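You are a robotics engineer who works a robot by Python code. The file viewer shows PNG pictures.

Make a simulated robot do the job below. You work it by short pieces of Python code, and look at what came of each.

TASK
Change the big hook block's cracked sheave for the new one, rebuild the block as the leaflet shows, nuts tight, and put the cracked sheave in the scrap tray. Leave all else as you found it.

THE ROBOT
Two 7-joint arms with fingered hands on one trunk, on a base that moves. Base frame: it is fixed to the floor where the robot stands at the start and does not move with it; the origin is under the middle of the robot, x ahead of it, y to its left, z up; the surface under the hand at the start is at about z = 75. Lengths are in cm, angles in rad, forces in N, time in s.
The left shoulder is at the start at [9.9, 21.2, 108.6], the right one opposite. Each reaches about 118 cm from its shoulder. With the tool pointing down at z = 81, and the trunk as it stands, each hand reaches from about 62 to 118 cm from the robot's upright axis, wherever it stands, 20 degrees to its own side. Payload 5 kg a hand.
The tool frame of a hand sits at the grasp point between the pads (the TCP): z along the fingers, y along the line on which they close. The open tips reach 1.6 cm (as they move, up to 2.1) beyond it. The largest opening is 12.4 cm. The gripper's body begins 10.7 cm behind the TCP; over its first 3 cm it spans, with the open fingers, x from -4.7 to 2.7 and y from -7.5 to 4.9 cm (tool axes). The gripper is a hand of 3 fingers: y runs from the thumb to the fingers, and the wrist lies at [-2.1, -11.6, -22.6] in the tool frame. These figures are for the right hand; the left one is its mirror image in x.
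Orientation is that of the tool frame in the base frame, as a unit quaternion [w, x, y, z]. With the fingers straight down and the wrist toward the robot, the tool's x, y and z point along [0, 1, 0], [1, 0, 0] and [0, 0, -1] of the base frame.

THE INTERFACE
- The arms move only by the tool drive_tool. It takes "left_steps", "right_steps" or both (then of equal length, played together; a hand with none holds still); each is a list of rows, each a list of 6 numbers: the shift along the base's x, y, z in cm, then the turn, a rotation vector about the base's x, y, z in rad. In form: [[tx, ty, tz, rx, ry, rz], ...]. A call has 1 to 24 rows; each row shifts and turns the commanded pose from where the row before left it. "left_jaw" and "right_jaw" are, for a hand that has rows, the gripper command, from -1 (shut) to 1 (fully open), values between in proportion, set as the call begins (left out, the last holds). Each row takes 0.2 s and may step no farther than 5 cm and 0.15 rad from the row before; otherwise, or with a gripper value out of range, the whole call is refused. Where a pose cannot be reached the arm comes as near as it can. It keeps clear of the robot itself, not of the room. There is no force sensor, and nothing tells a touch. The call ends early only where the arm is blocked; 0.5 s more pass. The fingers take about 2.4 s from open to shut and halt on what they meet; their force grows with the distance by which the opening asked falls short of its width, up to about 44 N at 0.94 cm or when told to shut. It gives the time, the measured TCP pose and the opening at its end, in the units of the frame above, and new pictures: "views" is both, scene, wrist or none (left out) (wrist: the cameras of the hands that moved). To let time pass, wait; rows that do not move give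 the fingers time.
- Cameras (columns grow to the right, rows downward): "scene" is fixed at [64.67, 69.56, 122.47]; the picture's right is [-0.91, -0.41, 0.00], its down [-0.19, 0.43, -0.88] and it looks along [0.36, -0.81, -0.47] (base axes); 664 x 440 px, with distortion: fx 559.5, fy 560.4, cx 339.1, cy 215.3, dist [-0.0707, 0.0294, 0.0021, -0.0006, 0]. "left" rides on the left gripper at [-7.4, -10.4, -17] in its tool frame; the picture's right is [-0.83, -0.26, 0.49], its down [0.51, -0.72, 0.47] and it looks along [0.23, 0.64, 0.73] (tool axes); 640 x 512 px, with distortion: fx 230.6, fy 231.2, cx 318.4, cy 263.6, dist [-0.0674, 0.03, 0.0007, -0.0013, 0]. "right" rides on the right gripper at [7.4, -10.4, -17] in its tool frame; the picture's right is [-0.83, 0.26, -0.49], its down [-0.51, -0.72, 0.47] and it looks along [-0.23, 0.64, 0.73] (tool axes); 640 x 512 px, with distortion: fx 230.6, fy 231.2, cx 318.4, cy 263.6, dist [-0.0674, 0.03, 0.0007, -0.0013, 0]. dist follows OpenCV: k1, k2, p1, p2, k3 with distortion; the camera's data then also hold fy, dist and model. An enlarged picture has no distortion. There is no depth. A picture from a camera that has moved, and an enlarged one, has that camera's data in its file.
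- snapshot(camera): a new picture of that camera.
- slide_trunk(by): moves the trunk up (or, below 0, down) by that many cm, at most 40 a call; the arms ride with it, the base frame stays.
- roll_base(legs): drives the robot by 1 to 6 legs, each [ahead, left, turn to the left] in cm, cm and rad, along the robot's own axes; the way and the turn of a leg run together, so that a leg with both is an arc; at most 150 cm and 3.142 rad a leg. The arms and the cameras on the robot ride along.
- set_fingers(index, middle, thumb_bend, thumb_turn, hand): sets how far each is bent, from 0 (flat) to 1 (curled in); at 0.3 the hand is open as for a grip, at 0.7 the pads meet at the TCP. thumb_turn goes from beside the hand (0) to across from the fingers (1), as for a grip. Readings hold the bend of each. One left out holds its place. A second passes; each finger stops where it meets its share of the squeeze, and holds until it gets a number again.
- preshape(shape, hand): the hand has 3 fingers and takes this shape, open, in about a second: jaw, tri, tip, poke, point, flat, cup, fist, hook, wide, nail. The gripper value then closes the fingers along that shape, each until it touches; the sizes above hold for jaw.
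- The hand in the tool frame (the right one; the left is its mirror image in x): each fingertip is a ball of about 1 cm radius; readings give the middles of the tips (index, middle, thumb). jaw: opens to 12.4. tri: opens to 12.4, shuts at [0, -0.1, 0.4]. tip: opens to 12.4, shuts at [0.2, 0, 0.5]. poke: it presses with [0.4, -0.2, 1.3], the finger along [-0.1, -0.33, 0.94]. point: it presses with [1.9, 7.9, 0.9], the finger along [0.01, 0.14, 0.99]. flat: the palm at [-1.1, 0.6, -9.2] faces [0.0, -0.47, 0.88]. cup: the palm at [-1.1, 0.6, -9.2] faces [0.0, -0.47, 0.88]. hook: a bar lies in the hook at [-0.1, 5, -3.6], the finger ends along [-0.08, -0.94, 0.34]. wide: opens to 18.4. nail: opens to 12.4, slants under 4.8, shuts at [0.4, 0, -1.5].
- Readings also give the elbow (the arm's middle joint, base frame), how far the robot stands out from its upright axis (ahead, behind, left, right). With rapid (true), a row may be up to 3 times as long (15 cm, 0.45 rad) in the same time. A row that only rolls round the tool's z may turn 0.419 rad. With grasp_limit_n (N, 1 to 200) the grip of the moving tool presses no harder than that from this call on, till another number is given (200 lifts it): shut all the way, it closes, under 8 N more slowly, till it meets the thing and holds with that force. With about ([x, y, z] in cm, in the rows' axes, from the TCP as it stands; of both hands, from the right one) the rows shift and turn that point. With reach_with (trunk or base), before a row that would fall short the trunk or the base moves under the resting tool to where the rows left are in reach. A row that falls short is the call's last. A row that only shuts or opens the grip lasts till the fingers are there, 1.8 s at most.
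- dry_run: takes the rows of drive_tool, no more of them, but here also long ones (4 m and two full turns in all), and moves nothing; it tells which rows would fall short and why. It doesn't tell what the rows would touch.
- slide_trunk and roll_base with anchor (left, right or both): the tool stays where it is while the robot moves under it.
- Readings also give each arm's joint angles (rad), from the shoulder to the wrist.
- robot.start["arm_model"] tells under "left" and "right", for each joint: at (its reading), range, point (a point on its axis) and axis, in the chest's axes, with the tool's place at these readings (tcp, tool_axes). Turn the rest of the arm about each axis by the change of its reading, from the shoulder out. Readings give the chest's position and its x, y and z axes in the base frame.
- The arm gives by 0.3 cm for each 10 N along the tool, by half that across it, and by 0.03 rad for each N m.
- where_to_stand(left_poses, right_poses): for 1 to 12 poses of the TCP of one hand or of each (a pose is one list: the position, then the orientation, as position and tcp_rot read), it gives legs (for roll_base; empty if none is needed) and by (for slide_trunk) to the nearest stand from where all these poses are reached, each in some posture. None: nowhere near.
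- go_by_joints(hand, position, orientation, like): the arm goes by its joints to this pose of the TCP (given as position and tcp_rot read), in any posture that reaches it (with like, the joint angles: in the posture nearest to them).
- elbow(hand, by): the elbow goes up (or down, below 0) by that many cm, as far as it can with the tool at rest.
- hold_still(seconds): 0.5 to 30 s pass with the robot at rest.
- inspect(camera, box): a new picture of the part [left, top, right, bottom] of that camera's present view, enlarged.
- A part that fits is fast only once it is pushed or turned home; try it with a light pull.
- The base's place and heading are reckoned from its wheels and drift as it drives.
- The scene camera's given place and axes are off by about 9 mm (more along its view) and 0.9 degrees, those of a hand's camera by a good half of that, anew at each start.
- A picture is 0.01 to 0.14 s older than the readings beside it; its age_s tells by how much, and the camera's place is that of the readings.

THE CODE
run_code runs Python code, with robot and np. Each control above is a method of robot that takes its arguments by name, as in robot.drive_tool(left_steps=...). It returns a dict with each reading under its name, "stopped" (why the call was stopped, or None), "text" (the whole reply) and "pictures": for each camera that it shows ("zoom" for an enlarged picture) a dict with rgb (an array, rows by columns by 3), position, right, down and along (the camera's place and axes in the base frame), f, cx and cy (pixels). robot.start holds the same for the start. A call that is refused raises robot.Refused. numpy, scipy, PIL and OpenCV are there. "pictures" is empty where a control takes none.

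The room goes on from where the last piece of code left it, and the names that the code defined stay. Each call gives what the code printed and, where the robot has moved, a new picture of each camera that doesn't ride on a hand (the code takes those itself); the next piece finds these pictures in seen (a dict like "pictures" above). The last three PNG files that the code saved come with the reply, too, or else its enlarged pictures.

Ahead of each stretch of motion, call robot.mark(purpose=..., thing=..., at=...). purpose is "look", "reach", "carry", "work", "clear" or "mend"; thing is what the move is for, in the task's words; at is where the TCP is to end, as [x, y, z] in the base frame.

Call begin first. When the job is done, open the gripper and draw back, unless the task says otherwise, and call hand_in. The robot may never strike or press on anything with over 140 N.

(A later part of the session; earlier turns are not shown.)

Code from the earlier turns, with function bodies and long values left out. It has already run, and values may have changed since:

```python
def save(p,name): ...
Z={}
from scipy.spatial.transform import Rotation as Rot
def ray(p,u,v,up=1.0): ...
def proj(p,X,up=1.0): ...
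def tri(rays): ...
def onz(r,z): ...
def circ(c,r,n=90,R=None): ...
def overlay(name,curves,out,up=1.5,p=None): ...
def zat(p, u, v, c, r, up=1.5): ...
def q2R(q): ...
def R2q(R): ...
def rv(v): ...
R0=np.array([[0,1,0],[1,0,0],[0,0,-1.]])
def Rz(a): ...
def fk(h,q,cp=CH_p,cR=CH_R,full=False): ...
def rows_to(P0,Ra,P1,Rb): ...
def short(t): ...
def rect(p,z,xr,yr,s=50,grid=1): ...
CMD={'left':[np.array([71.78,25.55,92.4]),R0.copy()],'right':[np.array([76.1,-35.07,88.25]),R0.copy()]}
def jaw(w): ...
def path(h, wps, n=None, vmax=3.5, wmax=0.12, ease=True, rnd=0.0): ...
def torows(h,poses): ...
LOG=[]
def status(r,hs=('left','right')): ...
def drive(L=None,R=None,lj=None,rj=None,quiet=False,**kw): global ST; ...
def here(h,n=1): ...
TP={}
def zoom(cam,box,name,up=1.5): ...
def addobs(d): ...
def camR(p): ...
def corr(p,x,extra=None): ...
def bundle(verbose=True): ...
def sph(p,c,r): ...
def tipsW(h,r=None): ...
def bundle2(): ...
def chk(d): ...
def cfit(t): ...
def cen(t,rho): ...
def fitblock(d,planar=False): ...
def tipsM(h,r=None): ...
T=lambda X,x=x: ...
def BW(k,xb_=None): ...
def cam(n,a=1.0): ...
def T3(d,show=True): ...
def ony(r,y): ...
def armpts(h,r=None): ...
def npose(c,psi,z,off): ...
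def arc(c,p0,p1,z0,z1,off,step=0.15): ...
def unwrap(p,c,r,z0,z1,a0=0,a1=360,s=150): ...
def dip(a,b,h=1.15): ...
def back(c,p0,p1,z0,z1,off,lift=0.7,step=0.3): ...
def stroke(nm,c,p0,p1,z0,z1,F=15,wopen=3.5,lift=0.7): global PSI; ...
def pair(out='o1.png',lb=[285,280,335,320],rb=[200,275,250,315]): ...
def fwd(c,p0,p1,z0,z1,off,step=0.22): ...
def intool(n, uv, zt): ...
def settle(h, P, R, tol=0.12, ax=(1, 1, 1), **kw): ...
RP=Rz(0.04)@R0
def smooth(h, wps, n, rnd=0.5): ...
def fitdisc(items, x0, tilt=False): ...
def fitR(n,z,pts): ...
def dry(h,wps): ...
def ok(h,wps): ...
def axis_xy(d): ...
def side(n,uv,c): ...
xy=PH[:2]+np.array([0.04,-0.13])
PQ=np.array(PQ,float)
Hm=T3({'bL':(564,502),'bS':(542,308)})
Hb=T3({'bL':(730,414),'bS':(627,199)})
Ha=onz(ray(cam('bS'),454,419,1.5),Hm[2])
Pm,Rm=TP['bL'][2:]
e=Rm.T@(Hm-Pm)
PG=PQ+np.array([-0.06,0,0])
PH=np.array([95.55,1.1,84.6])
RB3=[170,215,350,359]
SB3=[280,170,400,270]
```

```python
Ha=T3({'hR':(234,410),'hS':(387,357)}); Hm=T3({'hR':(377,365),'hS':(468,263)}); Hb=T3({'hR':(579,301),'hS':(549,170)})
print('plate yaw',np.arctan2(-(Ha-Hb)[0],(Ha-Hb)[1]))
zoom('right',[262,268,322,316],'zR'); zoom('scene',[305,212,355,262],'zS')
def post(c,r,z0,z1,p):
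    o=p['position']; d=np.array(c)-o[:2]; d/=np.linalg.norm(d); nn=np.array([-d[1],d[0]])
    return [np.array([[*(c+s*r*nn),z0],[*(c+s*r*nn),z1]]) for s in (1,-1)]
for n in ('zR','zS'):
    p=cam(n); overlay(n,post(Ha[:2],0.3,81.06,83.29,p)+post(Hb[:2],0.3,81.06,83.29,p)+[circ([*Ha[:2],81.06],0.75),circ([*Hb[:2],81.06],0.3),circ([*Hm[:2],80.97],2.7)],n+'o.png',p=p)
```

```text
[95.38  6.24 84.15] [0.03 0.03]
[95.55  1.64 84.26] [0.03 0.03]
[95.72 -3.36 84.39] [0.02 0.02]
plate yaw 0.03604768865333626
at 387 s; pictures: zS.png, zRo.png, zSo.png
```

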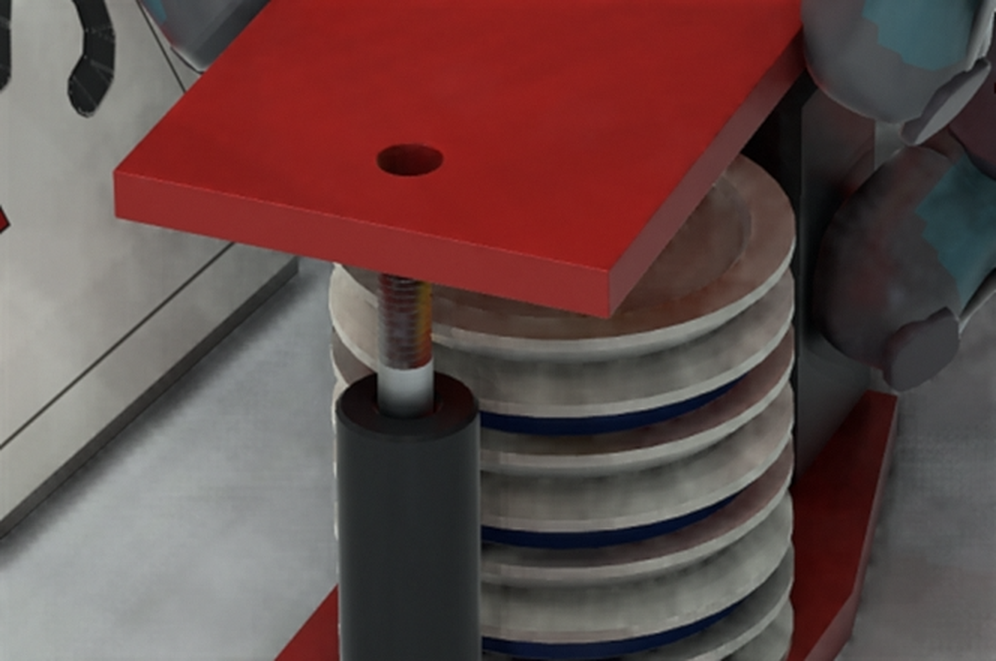

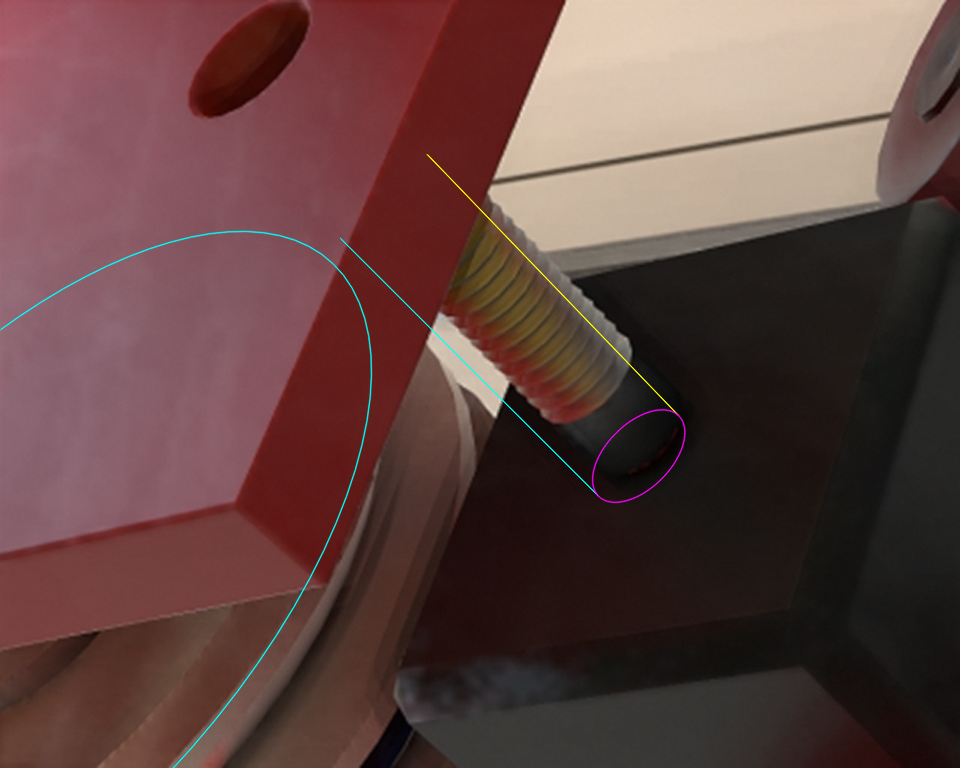

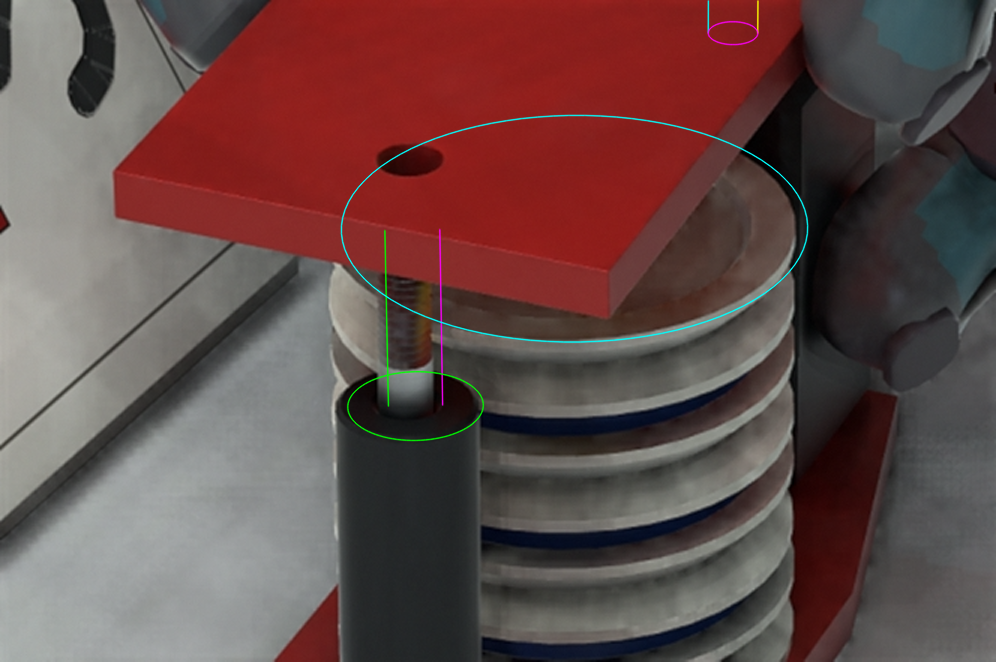

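```python
xy=PH[:2]+np.array([0.10,-0.01]); RPl=rv([0.02,0,0])@RP
drive([(np.array([*xy,z]),RPl) for z in (84.5,84.25,84.0,83.7,83.45)])
zoom('right',RB3,'hR'); zoom('scene',SB3,'hS'); zoom('left',[250,230,400,350],'hL')
```

```text
left t 388.5 P [95.87  1.15 83.43] dP [ 0.22  0.06 -0.02] dR [-3.  0.  2.] w 5.18 tips [[-0.79, 3.4, 0.57], [1.53, 3.49, 0.49], [-0.02, -3.83, 0.43]]
at 389 s; pictures: scene, hR.png, hS.png, hL.png
```

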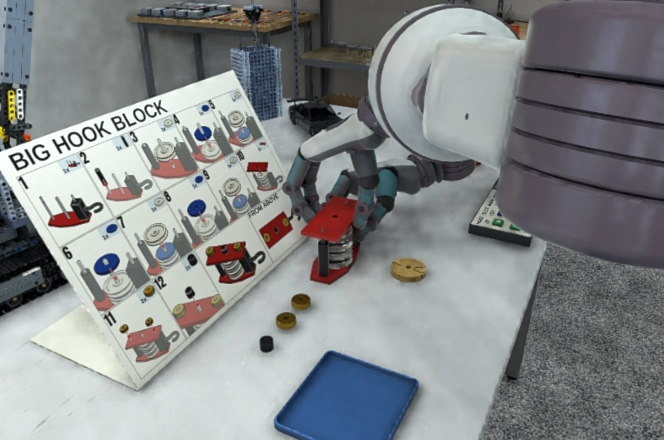

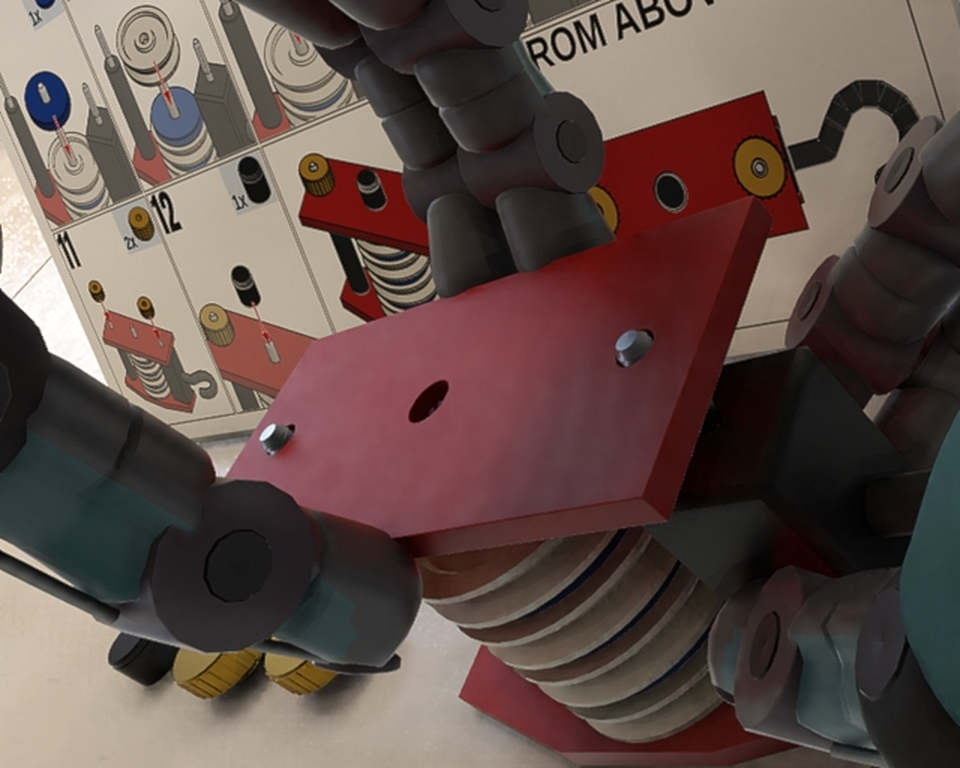

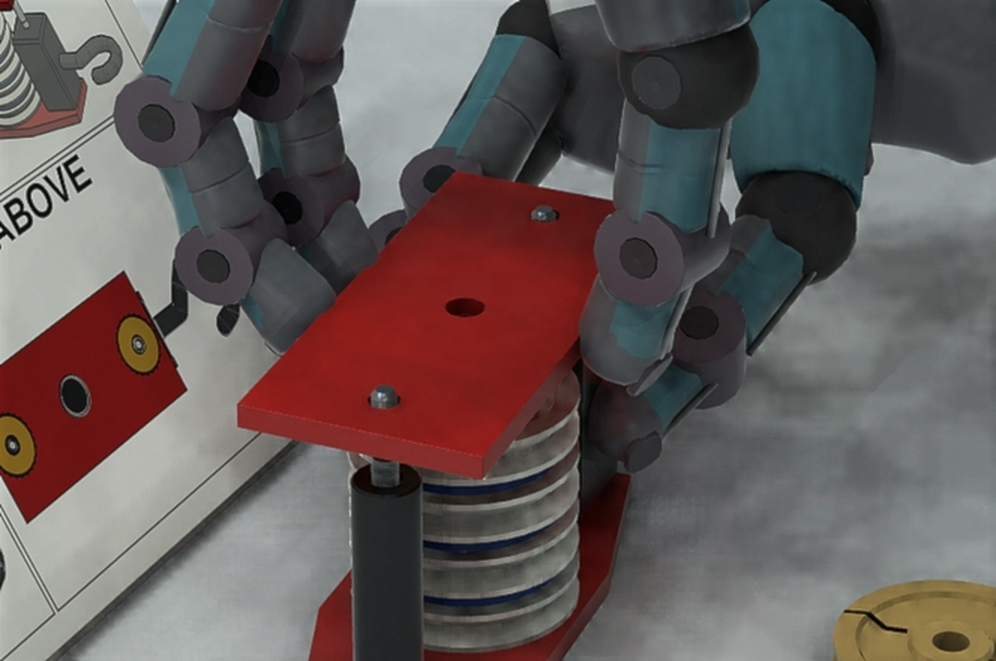

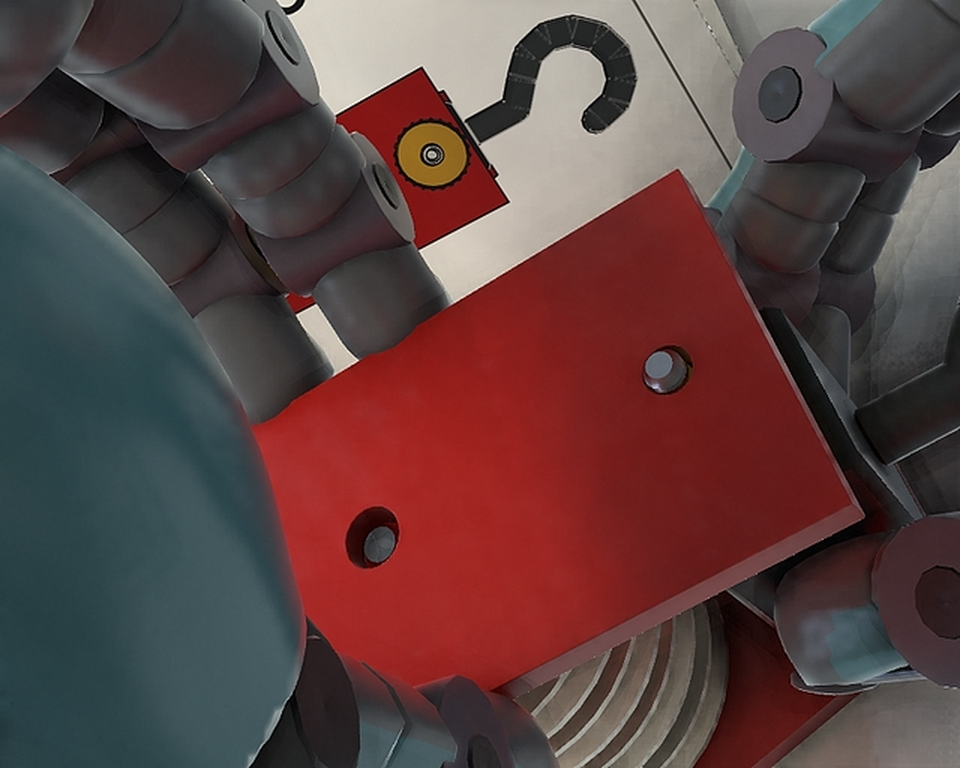

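```python
drive([(np.array([*xy,z]),RPl) for z in (83.0,82.5,82.15,82.0)])
robot.mark(purpose='clear',thing='top plate',at=[*xy,85])
drive(here('left'),lj=7.0)
drive([(np.array([95.6,1.2,82.9]),RPl),(np.array([95.5,2.2,84.4]),RP),(np.array([95.4,4.5,85.4]),RP),(np.array([95.2,7.5,85.4]),RP),(np.array([95.1,10.5,84.6]),RP),(np.array([95.05,12.5,83.6]),RP)],quiet=True)
robot.mark(purpose='reach',thing='nut',at=[95.0,14.7,74.85])
ST=robot.preshape(shape='nail',hand='left'); status(ST,['left'])
zoom('right',RB3,'hR'); zoom('scene',[240,270,330,360],'hS'); zoom('left',[260,180,440,380],'hL')
```

```text
left t 389.7 P [95.9   1.1  81.98] dP [ 0.25  0.01 -0.02] dR [-3.  0. -0.] w 5.17 tips [[-0.79, 3.4, 0.57], [1.53, 3.49, 0.49], [-0.02, -3.83, 0.43]]
left t 391.1 P [95.89  1.09 82.03] dP [0.24 0.   0.03] dR [-3.  0. -0.] w 7.0 tips [[-0.76, 4.38, 0.49], [1.61, 4.56, 0.51], [-0.03, -4.75, 0.3]]
left t 394.3 P [95.07 12.58 83.52] dP [ 0.02  0.08 -0.08] dR [-1.  4. -0.] w 11.9 tips [[0.08, 7.05, 0.35], [1.35, -0.44, -5.47], [0.06, -7.17, 0.15]]
at 394 s; pictures: scene, hR.png, hS.png, hL.png
```

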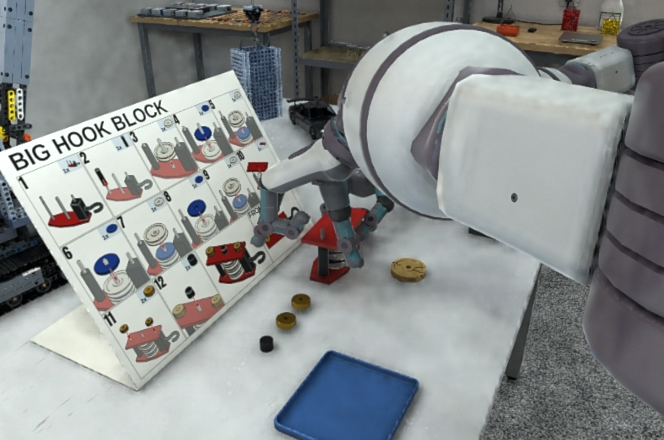

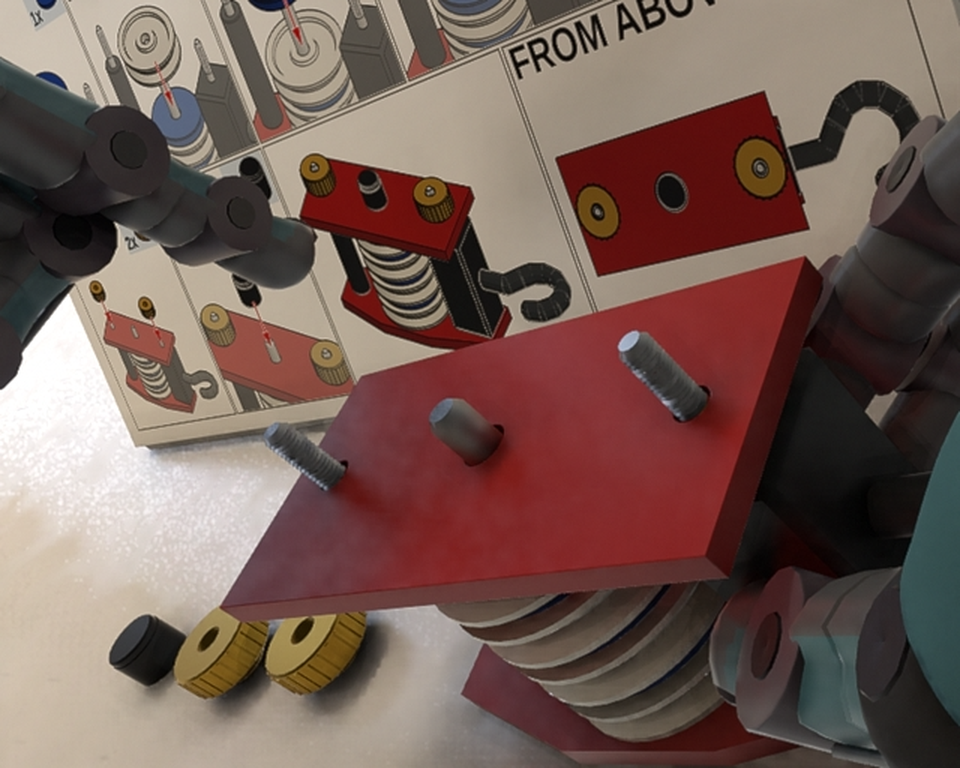

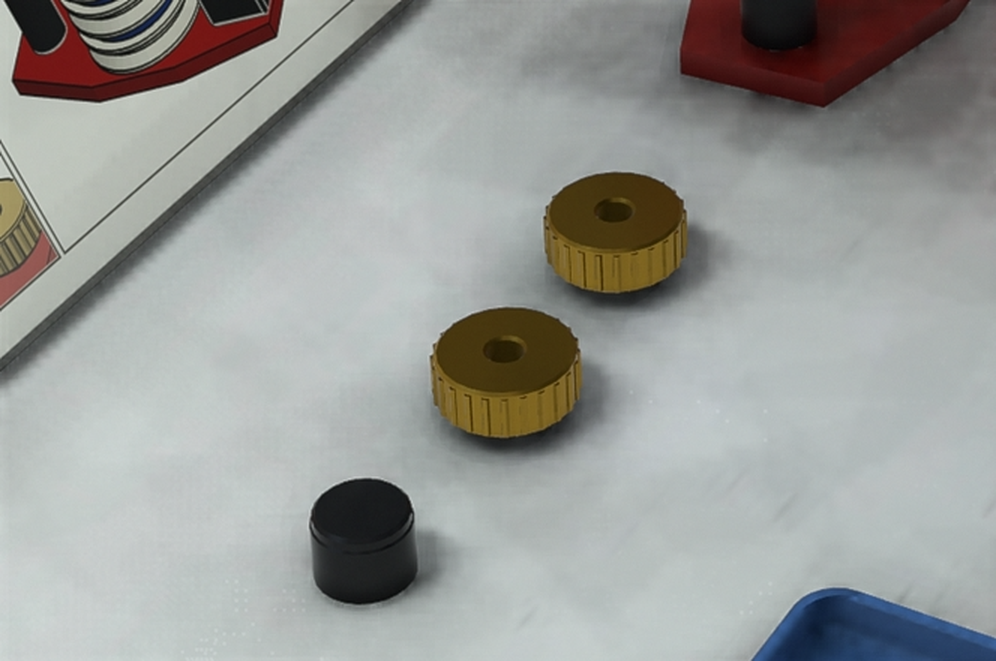

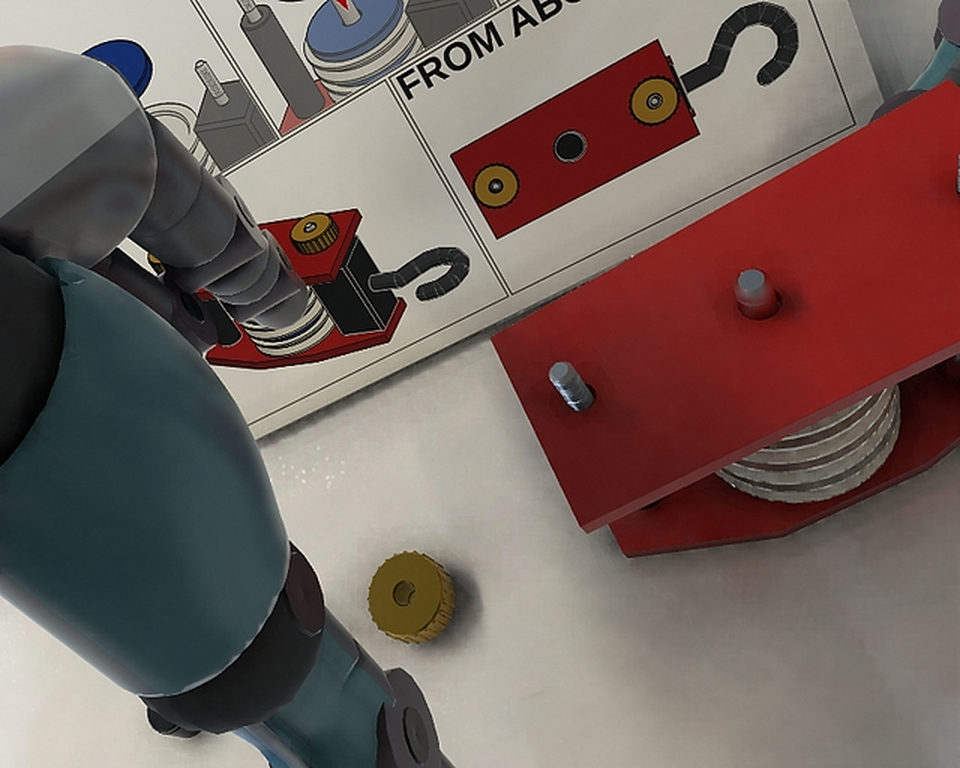

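```python
NB=T3({'hL':(403,593),'hS':(614,210),'hR':(303,630)}); NA=T3({'hS':(506,349),'hR':(208,638)})
print('studA',T3({'hR':(272,430),'hL':(560,370)}),'axle',T3({'hR':(442,409),'hL':(750,280)}), 'B',onz(ray(cam('hR'),629,342,1.5),83.28))
Z['topR']=Z['hR']; TP['topR']=TP['hR']
for c_,r_ in LOG:
    if r_.get('left_shape')=='nail' and 100<r_['t']<265:
        P,R=c_['left']; psi=Rot.from_matrix(R@R0.T).as_rotvec()[2]
        print(r_['t'],np.round(P,2),'psi %.2f'%psi,'dP',np.round(np.array(r_['left_position'])-P,2),'w',r_['left_grip_width'],r_['left_fingertips'][0],r_['left_fingertips'][2])
```

```text
[95.15 14.19 76.31] [0.07 0.07 0.06]
[95.   18.69 76.33] [0.02 0.02]
[95.5   6.26 83.28] [0.01 0.01]
[95.68  1.64 82.75] [0.02 0.02]
studA [95.5   6.26 83.28] axle [95.68  1.64 82.75] B [95.82 -3.4  83.28]
103.1 [95.87  6.54 81.85] psi -0.95 dP [-0.04  0.16  0.06] w 3.56 [-0.37, 2.72, -1.44] [-0.2, -2.87, -1.56]
108.2 [94.98  5.9  82.15] psi 2.20 dP [-0.07 -0.02  0.35] w 1.72 [-0.52, 1.78, -1.52] [-0.24, -1.96, -1.57]
112.3 [95.87  6.54 81.85] psi -0.95 dP [-0.01 -0.02  0.18] w 3.57 [-0.44, 2.64, -1.51] [-0.24, -2.78, -1.53]
116.9 [94.98  5.9  82.15] psi 2.20 dP [-0.03  0.07  0.25] w 1.63 [-0.51, 1.73, -1.3] [-0.27, -2.08, -1.58]
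122.0 [95.79  5.81 82.2 ] psi -2.40 dP [ 0.02  0.09 -0.02] w 3.56 [-0.43, 2.83, -1.41] [-0.23, -2.82, -1.73]
128.3 [94.93  5.96 82.35] psi 2.06 dP [-0.1   0.13  0.21] w 1.7 [-0.48, 1.72, -1.41] [-0.28, -2.24, -1.7]
128.9 [94.98  5.9  82.35] psi 2.20 dP [-0.06  0.07  0.08] w 1.75 [-0.48, 1.72, -1.41] [-0.29, -2.23, -1.72]
134.0 [95.79  5.81 82.2 ] psi -2.40 dP [-0.08  0.05  0.07] w 3.66 [-0.41, 2.72, -1.53] [-0.18, -2.92, -1.66]
140.3 [94.93  5.96 82.35] psi 2.06 dP [-0.07  0.09  0.29] w 1.67 [-0.55, 1.67, -1.36] [-0.2, -2.09, -1.64]
141.0 [94.98  5.9  82.35] psi 2.20 dP [-0.06  0.05  0.32] w 1.67 [-0.56, 1.71, -1.38] [-0.35, -2.12, -1.77]
146.4 [95.75  5.78 82.2 ] psi -2.50 dP [0.07 0.06 0.09] w 3.5 [-0.36, 2.74, -1.5] [-0.3, -2.81, -1.75]
152.7 [94.98  5.9  82.35] psi 2.20 dP [-0.04 -0.04  0.22] w 1.66 [-0.48, 1.71, -1.43] [-0.25, -2.12, -1.72]
157.9 [95.75  5.78 82.2 ] psi -2.50 dP [ 0.01 -0.07  0.13] w 3.52 [-0.42, 2.81, -1.41] [-0.22, -2.8, -1.64]
163.8 [94.98  5.9  82.35] psi 2.20 dP [-0.09 -0.02  0.24] w 1.74 [-0.43, 1.69, -1.51] [-0.16, -2.08, -1.69]
167.1 [95.42  6.77 81.97] psi 0.00 dP [-0.11  0.01  0.16] w 3.45 [-0.38, 2.66, -1.43] [-0.35, -2.81, -1.57]
168.8 [95.42  6.77 81.97] psi 0.00 dP [-0.12  0.09  0.4 ] w 1.93 [-0.59, 1.87, -1.52] [-0.32, -2.11, -1.72]
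170.6 [95.42  6.77 82.7 ] psi 0.00 dP [-0.05 -0.06  0.09] w 1.71 [-0.6, 1.69, -1.5] [-0.3, -2.23, -1.69]
173.7 [95.  19.3 76. ] psi 0.00 dP [-0.09 -0.01  0.25] w 1.67 [-0.6, 1.69, -1.5] [-0.44, -2.27, -1.59]
174.5 [95.   19.3  75.04] psi 0.00 dP [ 0.03 -0.04  0.28] w 1.68 [-0.6, 1.69, -1.5] [-0.44, -2.27, -1.59]
176.1 [95.   19.3  75.04] psi 0.00 dP [0.11 0.05 0.18] w 3.81 [-0.39, 2.85, -1.47] [-0.26, -3.0, -1.61]
179.9 [96.28 -3.14 84.2 ] psi -0.90 dP [-0.2   0.03  0.42] w 3.83 [-0.39, 2.85, -1.47] [-0.26, -3.0, -1.61]
181.2 [96.25 -3.09 81.65] psi -0.90 dP [ 0.02 -0.08  0.  ] w 3.83 [-0.39, 2.85, -1.47] [-0.26, -3.0, -1.61]
183.1 [96.25 -3.09 81.65] psi -0.90 dP [-0.03  0.09  0.04] w 1.72 [-0.58, 1.83, -1.45] [-0.39, -2.11, -1.67]
187.6 [95.38 -3.75 81.95] psi 2.20 dP [-0.21 -0.02 -0.03] w 1.55 [-0.62, 1.66, -1.44] [-0.21, -2.07, -1.59]
193.0 [96.13 -3.89 82.  ] psi -2.55 dP [ 0.06  0.06 -0.14] w 3.62 [-0.37, 2.75, -1.45] [-0.35, -2.9, -1.57]
199.0 [95.35 -3.71 82.08] psi 2.10 dP [-0.17  0.11  0.17] w 1.86 [-0.4, 1.75, -1.54] [-0.33, -2.16, -1.65]
204.1 [96.13 -3.89 82.06] psi -2.55 dP [-0.03 -0.03 -0.13] w 3.62 [-0.37, 2.82, -1.51] [-0.09, -2.94, -1.65]
209.9 [95.35 -3.71 82.14] psi 2.10 dP [-0.2   0.08  0.14] w 1.74 [-0.51, 1.84, -1.52] [-0.23, -2.09, -1.74]
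215.0 [96.13 -3.89 82.12] psi -2.55 dP [-0.14 -0.02 -0.19] w 3.62 [-0.43, 2.77, -1.55] [-0.3, -2.86, -1.52]
221.3 [95.35 -3.71 82.2 ] psi 2.10 dP [-0.22  0.03  0.09] w 1.81 [-0.44, 1.75, -1.37] [-0.27, -2.11, -1.75]
226.6 [96.13 -3.89 82.18] psi -2.55 dP [-0.11 -0.   -0.1 ] w 3.6 [-0.36, 2.77, -1.35] [-0.25, -2.87, -1.6]
233.0 [95.35 -3.71 82.26] psi 2.10 dP [-0.15  0.06  0.03] w 1.87 [-0.49, 1.78, -1.43] [-0.28, -2.17, -1.69]
238.2 [96.13 -3.89 82.24] psi -2.55 dP [-0.23  0.07 -0.18] w 3.58 [-0.44, 2.72, -1.5] [-0.32, -2.86, -1.64]
244.4 [95.35 -3.71 82.32] psi 2.10 dP [-0.23  0.05 -0.33] w 1.95 [-0.52, 1.8, -1.57] [-0.37, -2.13, -1.76]
247.9 [96.13 -2.98 81.9 ] psi -0.60 dP [-0.38  0.15 -0.31] w 3.57 [-0.35, 2.77, -1.39] [-0.33, -2.93, -1.7]
248.5 [96.13 -2.98 82.21] psi -0.60 dP [-0.25  0.02 -0.25] w 3.57 [-0.35, 2.77, -1.39] [-0.33, -2.93, -1.7]
251.8 [95.82 -2.88 83.01] psi 0.00 dP [-0.24  0.16 -0.37] w 2.04 [-0.43, 1.82, -1.5] [-0.25, -2.11, -1.72]
255.6 [95.  14.6 75.9] psi 0.00 dP [0.1  0.1  0.04] w 2.04 [-0.43, 1.82, -1.5] [-0.25, -2.11, -1.72]
257.2 [95.   14.6  74.85] psi 0.00 dP [ 0.06  0.04 -0.08] w 2.04 [-0.43, 1.82, -1.5] [-0.25, -2.11, -1.72]
258.6 [95.   14.6  74.85] psi 0.00 dP [ 0.06  0.05 -0.05] w 3.85 [-0.45, 2.88, -1.48] [-0.28, -3.0, -1.59]
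261.3 [95.5  1.  86.5] psi 0.03 dP [ 0.14  0.08 -0.06] w 3.85 [-0.45, 2.88, -1.48] [-0.28, -3.0, -1.59]
at 394 s; pictures: none, as the robot has not moved
```

```python
PG=np.array([95.06,14.64,74.87])
drive(path('left',[([95.06,14.4,81.0],R0),(PG+[0,0,3.5],R0)],n=7,rnd=0.5)+[(PG+[0,0,z],R0) for z in (2.7,1.8,0.9,0.3,0)],lj=3.9)
drive(here('left'),lj=0,grasp_limit_n=12)
robot.mark(purpose='carry',thing='nut',at=[95.35,-3.7,82.0])
drive([(PG+[0,0,z],R0) for z in (0.6,1.4,2.2)])
zoom('left',[280,260,360,340],'bL'); zoom('scene',[265,265,345,335],'bS')
```

```text
left t 397.0 P [95.23 14.73 74.66] dP [ 0.17  0.09 -0.21] dR [1. 7. 0.] w 3.9 tips [[-0.45, 2.89, -1.52], [1.33, -0.38, -5.73], [-0.2, -2.99, -1.61]]
left t 398.7 P [95.23 14.73 74.67] dP [ 0.17  0.09 -0.2 ] dR [1. 7. 0.] w 1.93 tips [[-0.51, 1.79, -1.48], [1.36, -0.46, -6.42], [-0.24, -2.2, -1.72]]
left t 399.8 P [95.21 14.66 76.95] dP [ 0.15  0.02 -0.12] dR [1. 4. 0.] w 1.89 tips [[-0.51, 1.79, -1.48], [1.28, -0.25, -7.1], [-0.17, -2.33, -1.7]]
at 400 s; pictures: scene, bL.png, bS.png
```

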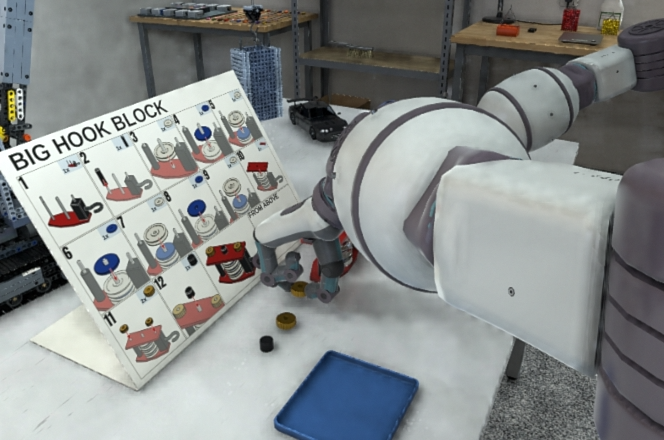

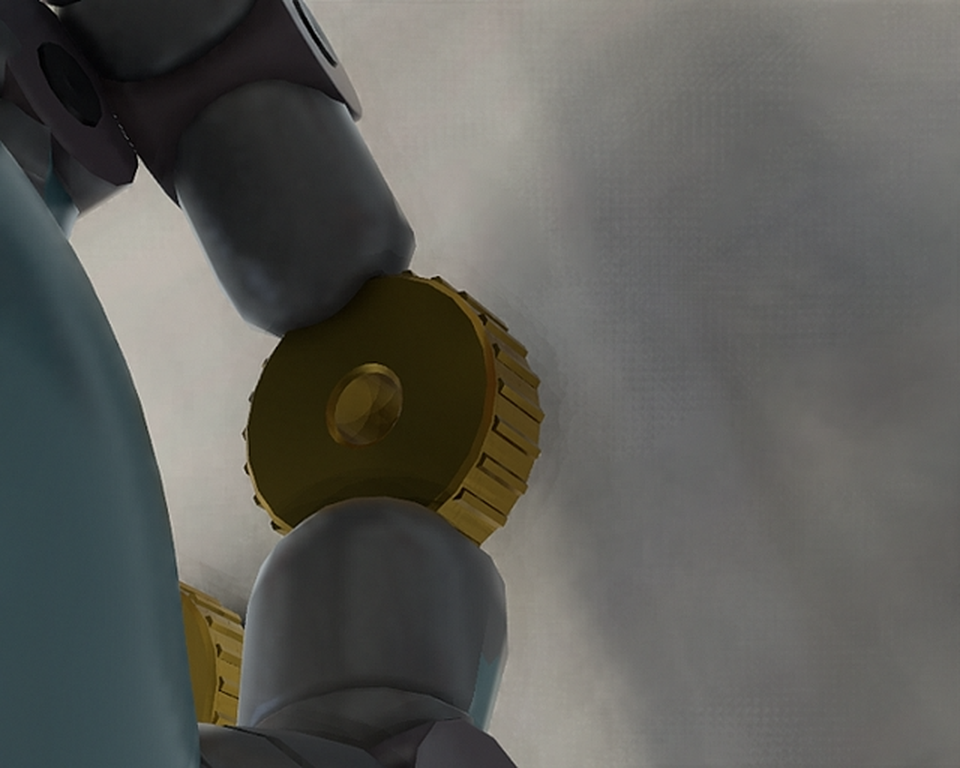

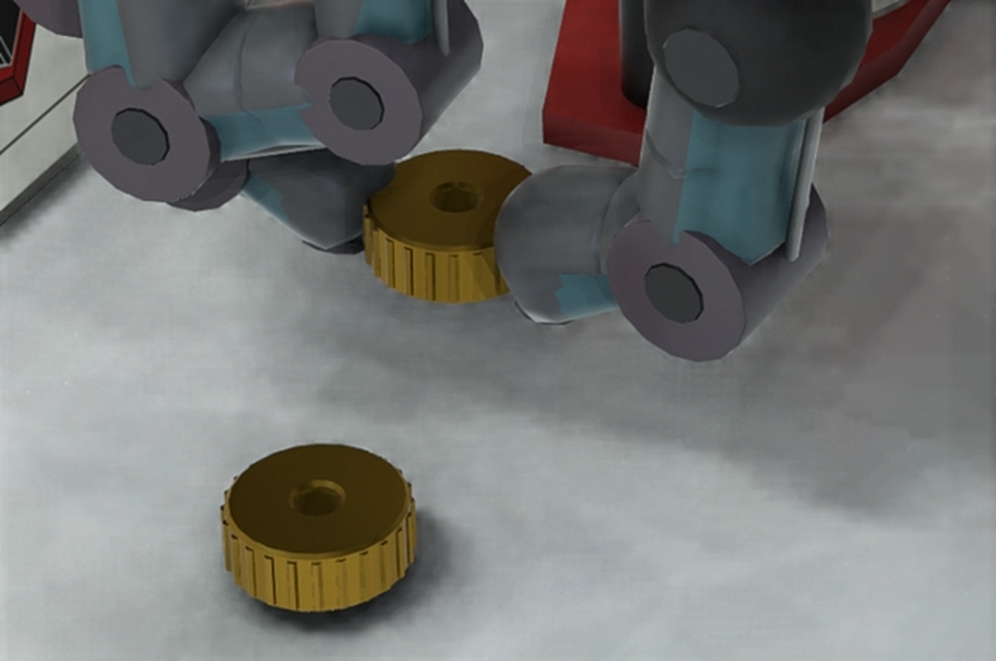

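```python
X=T3({'bL':(364,405),'bS':(457,197)}); Pm,Rm=TP['bL'][2:]; e=Rm.T@(X-Pm); print('nut top in tool',e)
cB=np.array([95.86,-3.42]); OFFB=[-0.5,-0.05]
wp=[(PG+[0,-0.2,6.5],Rz(0.15)@R0),(np.array([95.1,11.5,85.3]),Rz(0.55)@R0),(np.array([95.3,3.5,85.6]),Rz(1.35)@R0),npose(cB,2.0,85.0,OFFB),npose(cB,2.1,83.7,OFFB)]
ps=path('left',wp,vmax=3.0,wmax=0.15*0.92,rnd=0.6); print(len(ps),ok('left',ps[:24]))
drive(ps)
zoom('right',[255,250,325,310],'hR'); zoom('left',[285,270,355,326],'hL'); zoom('scene',[310,175,380,235],'hS')
```

```text
[95.14 14.16 78.53] [0.02 0.02]
nut top in tool [-0.5  -0.07 -1.58]
18 ok
left t 403.9 P [95.5  -3.4  83.64] dP [ 0.1   0.23 -0.06] dR [-1. -2.  3.] w 1.87 tips [[-0.51, 1.79, -1.48], [1.28, -0.25, -7.1], [-0.22, -2.2, -1.75]]
at 404 s; pictures: scene, hR.png, hL.png, hS.png
```

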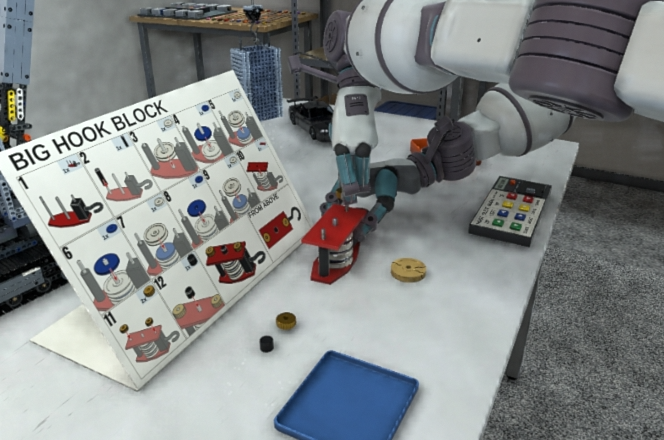

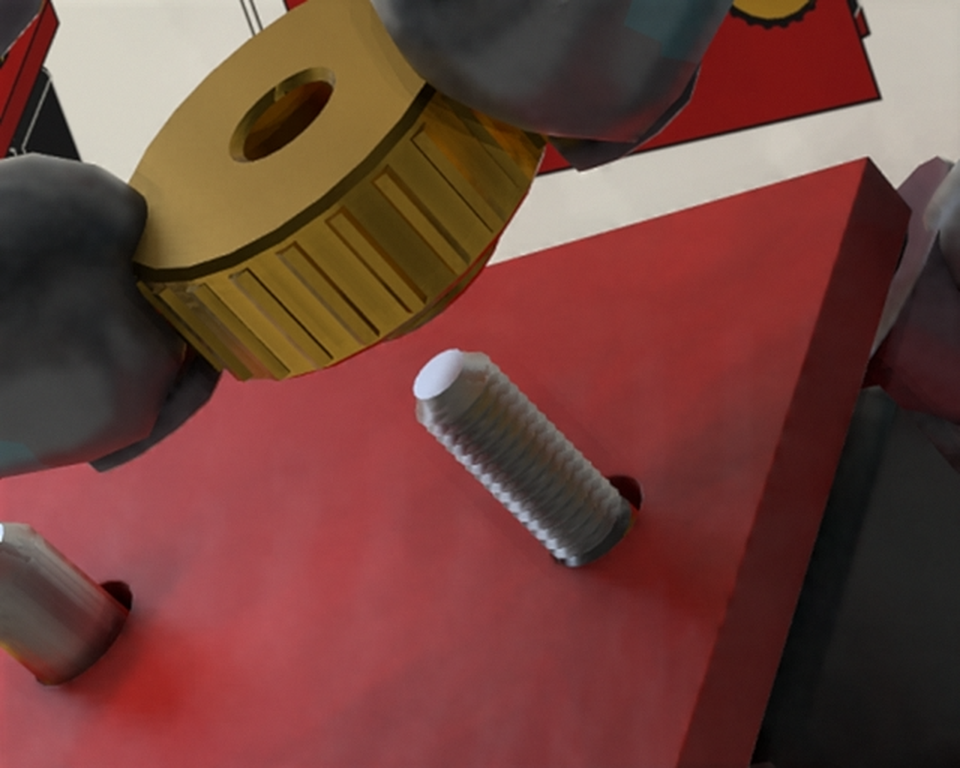

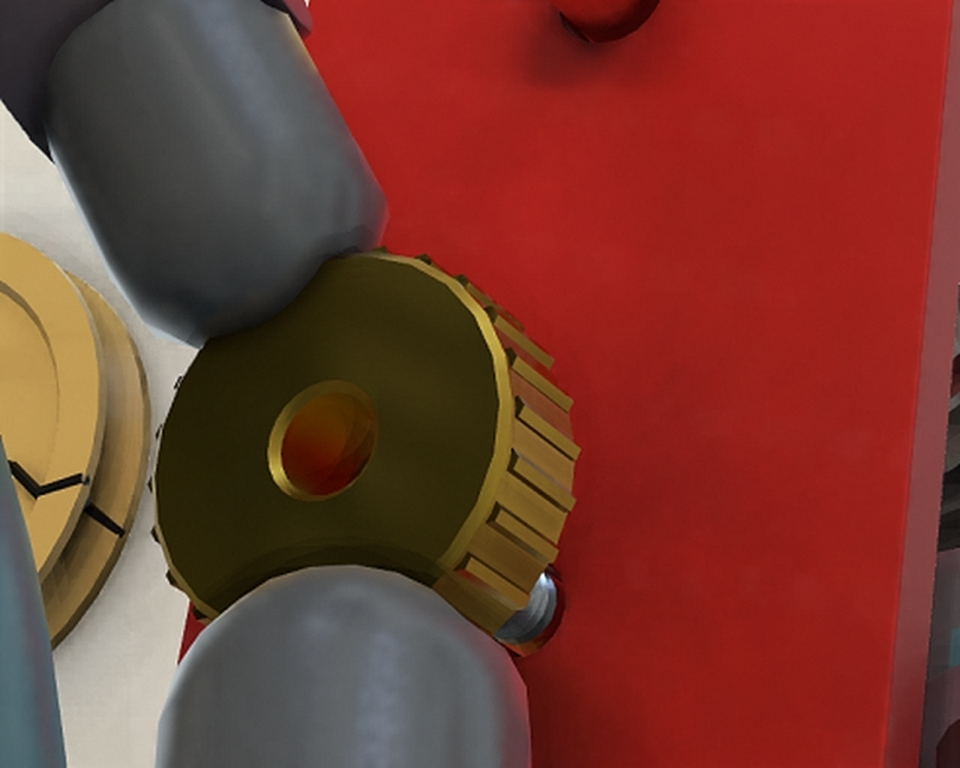

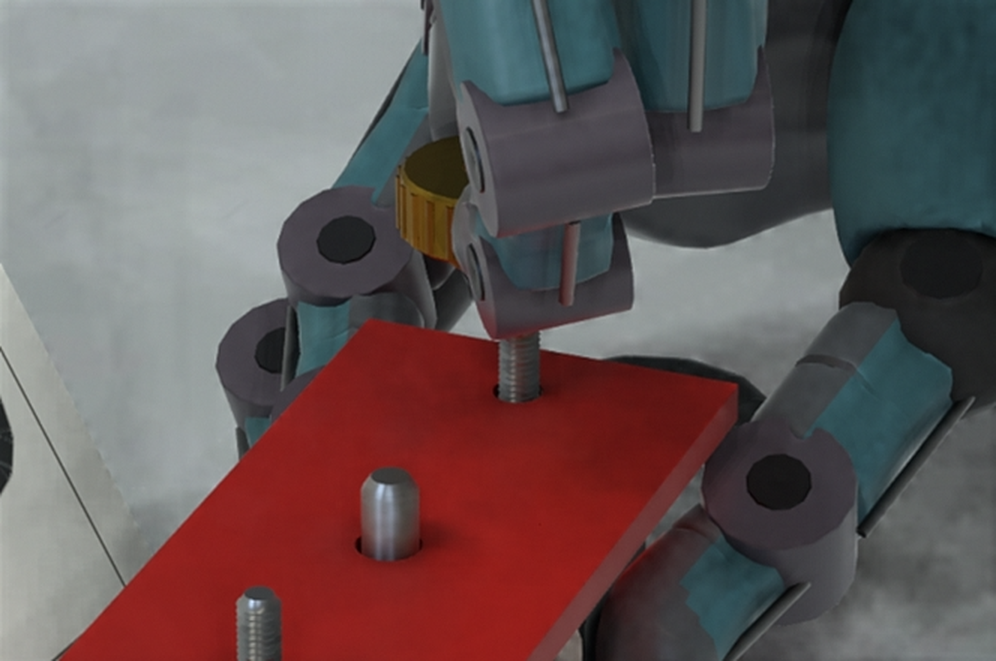

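```python
c=[95.82,-3.42]
r1=side('bS',(221,515),NA); r2=side('bS',(417,515),NA); rn=(r1[1]-r2[1])/2; print('nut radius',rn)
eqs=[]
for n,un,us,corr_ in [('hR',(282,115),(437,375),0),('hS',(396,195),(519,350),-rn),('hL',(322,440),(523,607),0)]:
    a=side(n,un,c); b=side(n,us,c); print(n,a,b,a[1]+corr_-b[1]); eqs.append((a[0],a[1]+corr_-b[1]))
d=np.linalg.lstsq(np.array([q[0] for q in eqs]),np.array([q[1] for q in eqs]),rcond=None); print(d[0],d[1])
print(T3({'hR':(282,115),'hL':(322,440)}))
print(intool('hL',(322,440),-1.58))
```

```text
nut radius 1.366654054141657
hR (array([-0.77,  0.64]), np.float64(-0.39257833981883655)) (array([-0.79,  0.62]), np.float64(0.028992630953875085)) -0.42157097077271166
hS (array([0.91, 0.42]), np.float64(1.8281697604045928)) (array([0.92, 0.4 ]), np.float64(0.06145356297909024)) 0.4000621432838456
hL (array([-0.44, -0.9 ]), np.float64(-0.22355446786300404)) (array([-0.43, -0.9 ]), np.float64(-0.048271592964607604)) -0.17528287489839645
[ 0.48 -0.06] [0.]
[96.26 -3.42 85.15] [0.07 0.07]
[96.26 -3.42 85.15]
[-0.66 -0.37 -1.58]
at 404 s; pictures: none, as the robot has not moved
```

```python
cB=cB+np.array([-0.48,0.06])
drive([npose(cB+[0.2,-0.02],2.1,83.6,OFFB),npose(cB,2.1,83.45,OFFB)])
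zoom('right',[255,250,325,310],'hR'); zoom('left',[285,270,355,326],'hL'); zoom('scene',[310,175,380,235],'hS')
```

```text
left t 404.7 P [95.1  -3.64 83.43] dP [ 0.18 -0.07 -0.02] dR [-4. -1.  1.] w 1.87 tips [[-0.51, 1.79, -1.48], [1.28, -0.25, -7.1], [-0.22, -2.2, -1.75]]
at 405 s; pictures: scene, hR.png, hL.png, hS.png
```

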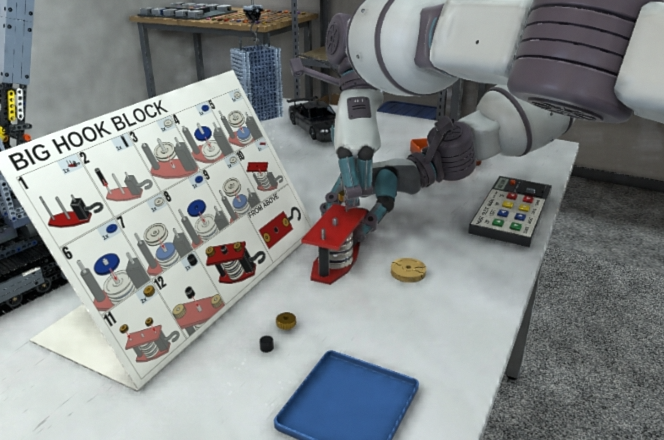

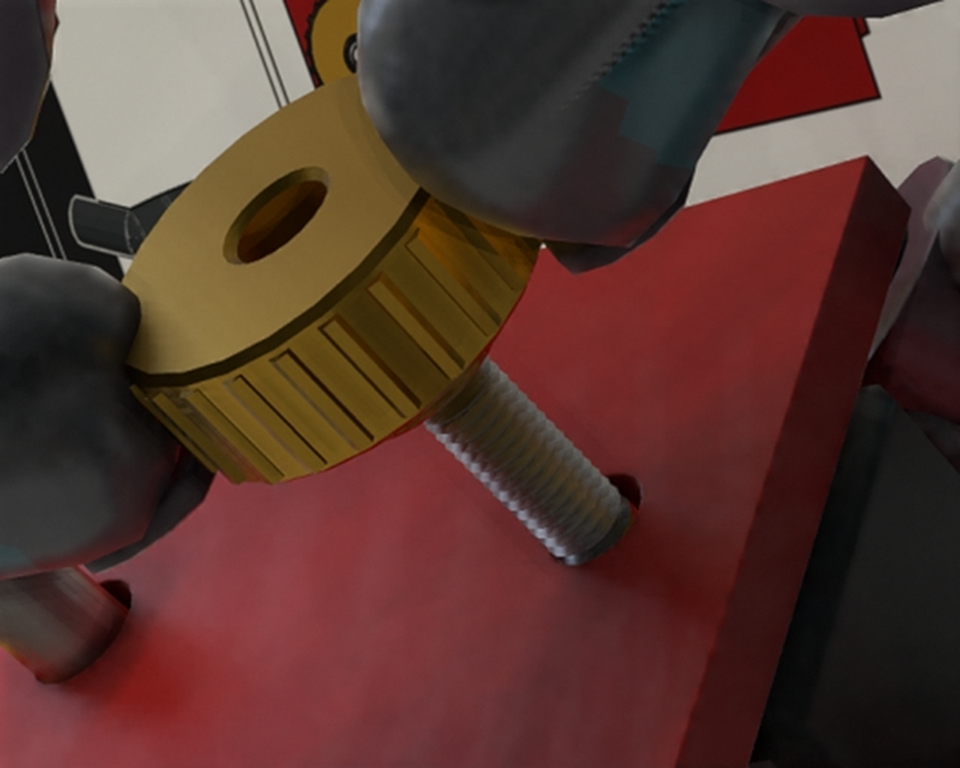

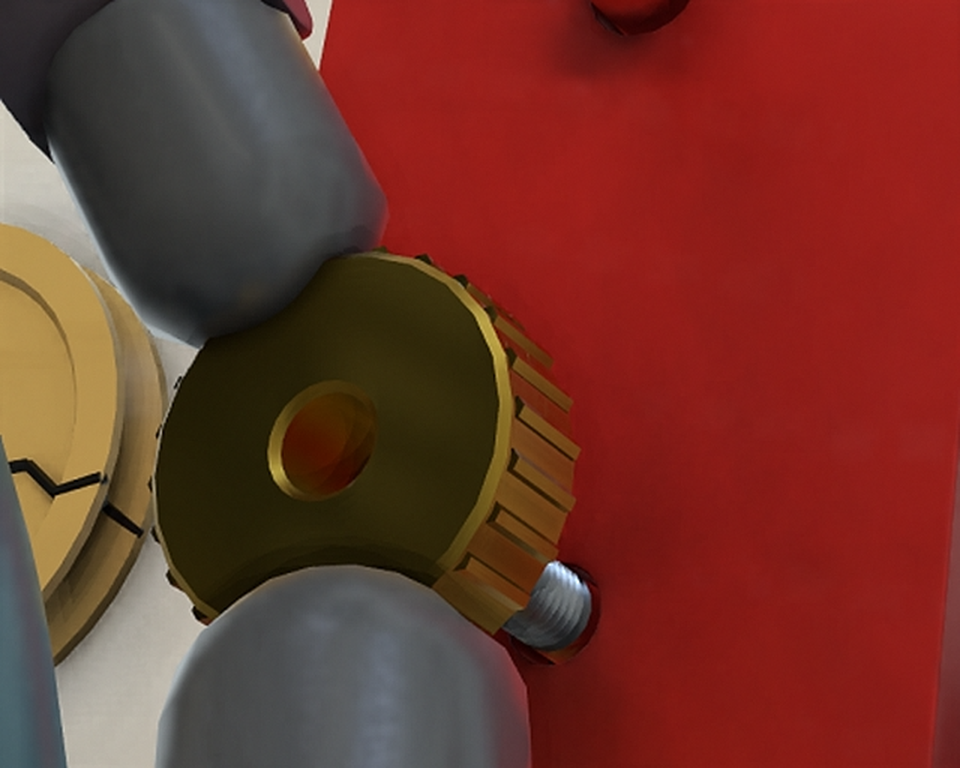

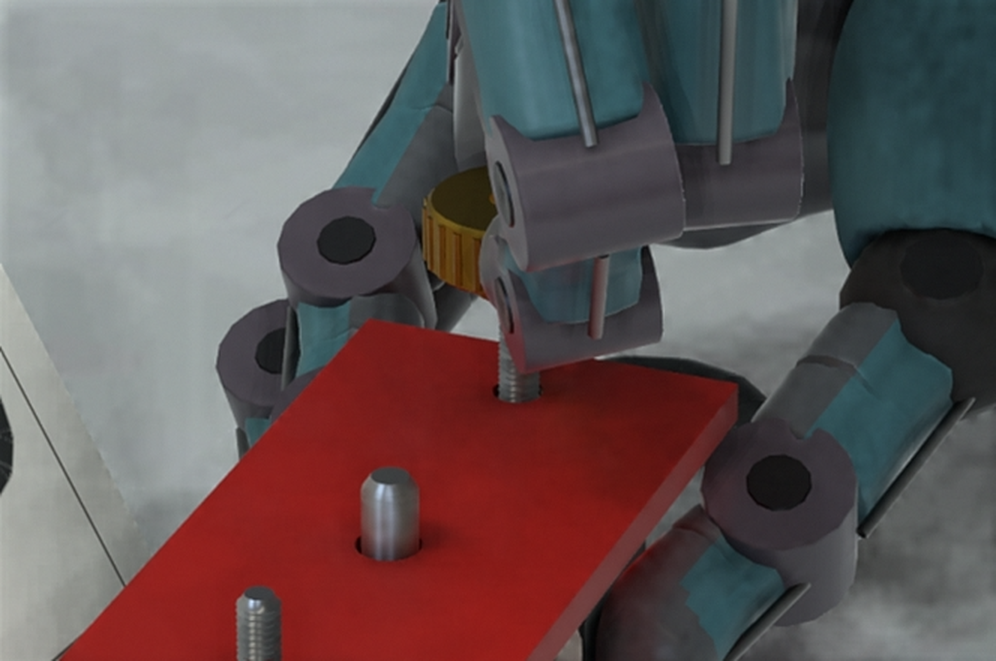

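```python
def offs(items,c):
    eqs=[]
    for n,un,us,k in items:
        a=side(n,un,c); b=side(n,us,c); eqs.append((a[0],a[1]+k-b[1]))
    d=np.linalg.lstsq(np.array([q[0] for q in eqs]),np.array([q[1] for q in eqs]),rcond=None)[0]; print('offset',d,[round(q[1],3) for q in eqs]); return d
d=offs([('hR',(276,216),(437,374),0),('hS',(423,225),(519,370),-rn),('hL',(322,440),(553,611),0)],c)
X=T3({'hR':(276,216),'hL':(322,440)})
assert np.abs(d).max()<0.15
cB=cB-d
zrest=CMD['left'][0][2]-(X[2]-83.48); print(zrest)
drive([npose(cB,2.1,z,OFFB) for z in np.linspace(83.45,zrest+0.5,5)[1:]])
zoom('right',[255,250,325,310],'hR'); zoom('left',[285,270,355,326],'hL'); zoom('scene',[310,175,380,235],'hS')
```

```text
offset [0.01 0.07] [np.float64(0.025), np.float64(0.017), np.float64(-0.086)]
[95.72 -3.36 84.83] [0.09 0.09]
82.10113757199481
left t 405.9 P [95.06 -3.55 82.62] dP [0.14 0.09 0.02] dR [-4. -1.  1.] w 1.87 tips [[-0.51, 1.79, -1.48], [1.28, -0.25, -7.1], [-0.22, -2.2, -1.75]]
at 406 s; pictures: scene, hR.png, hL.png, hS.png
```

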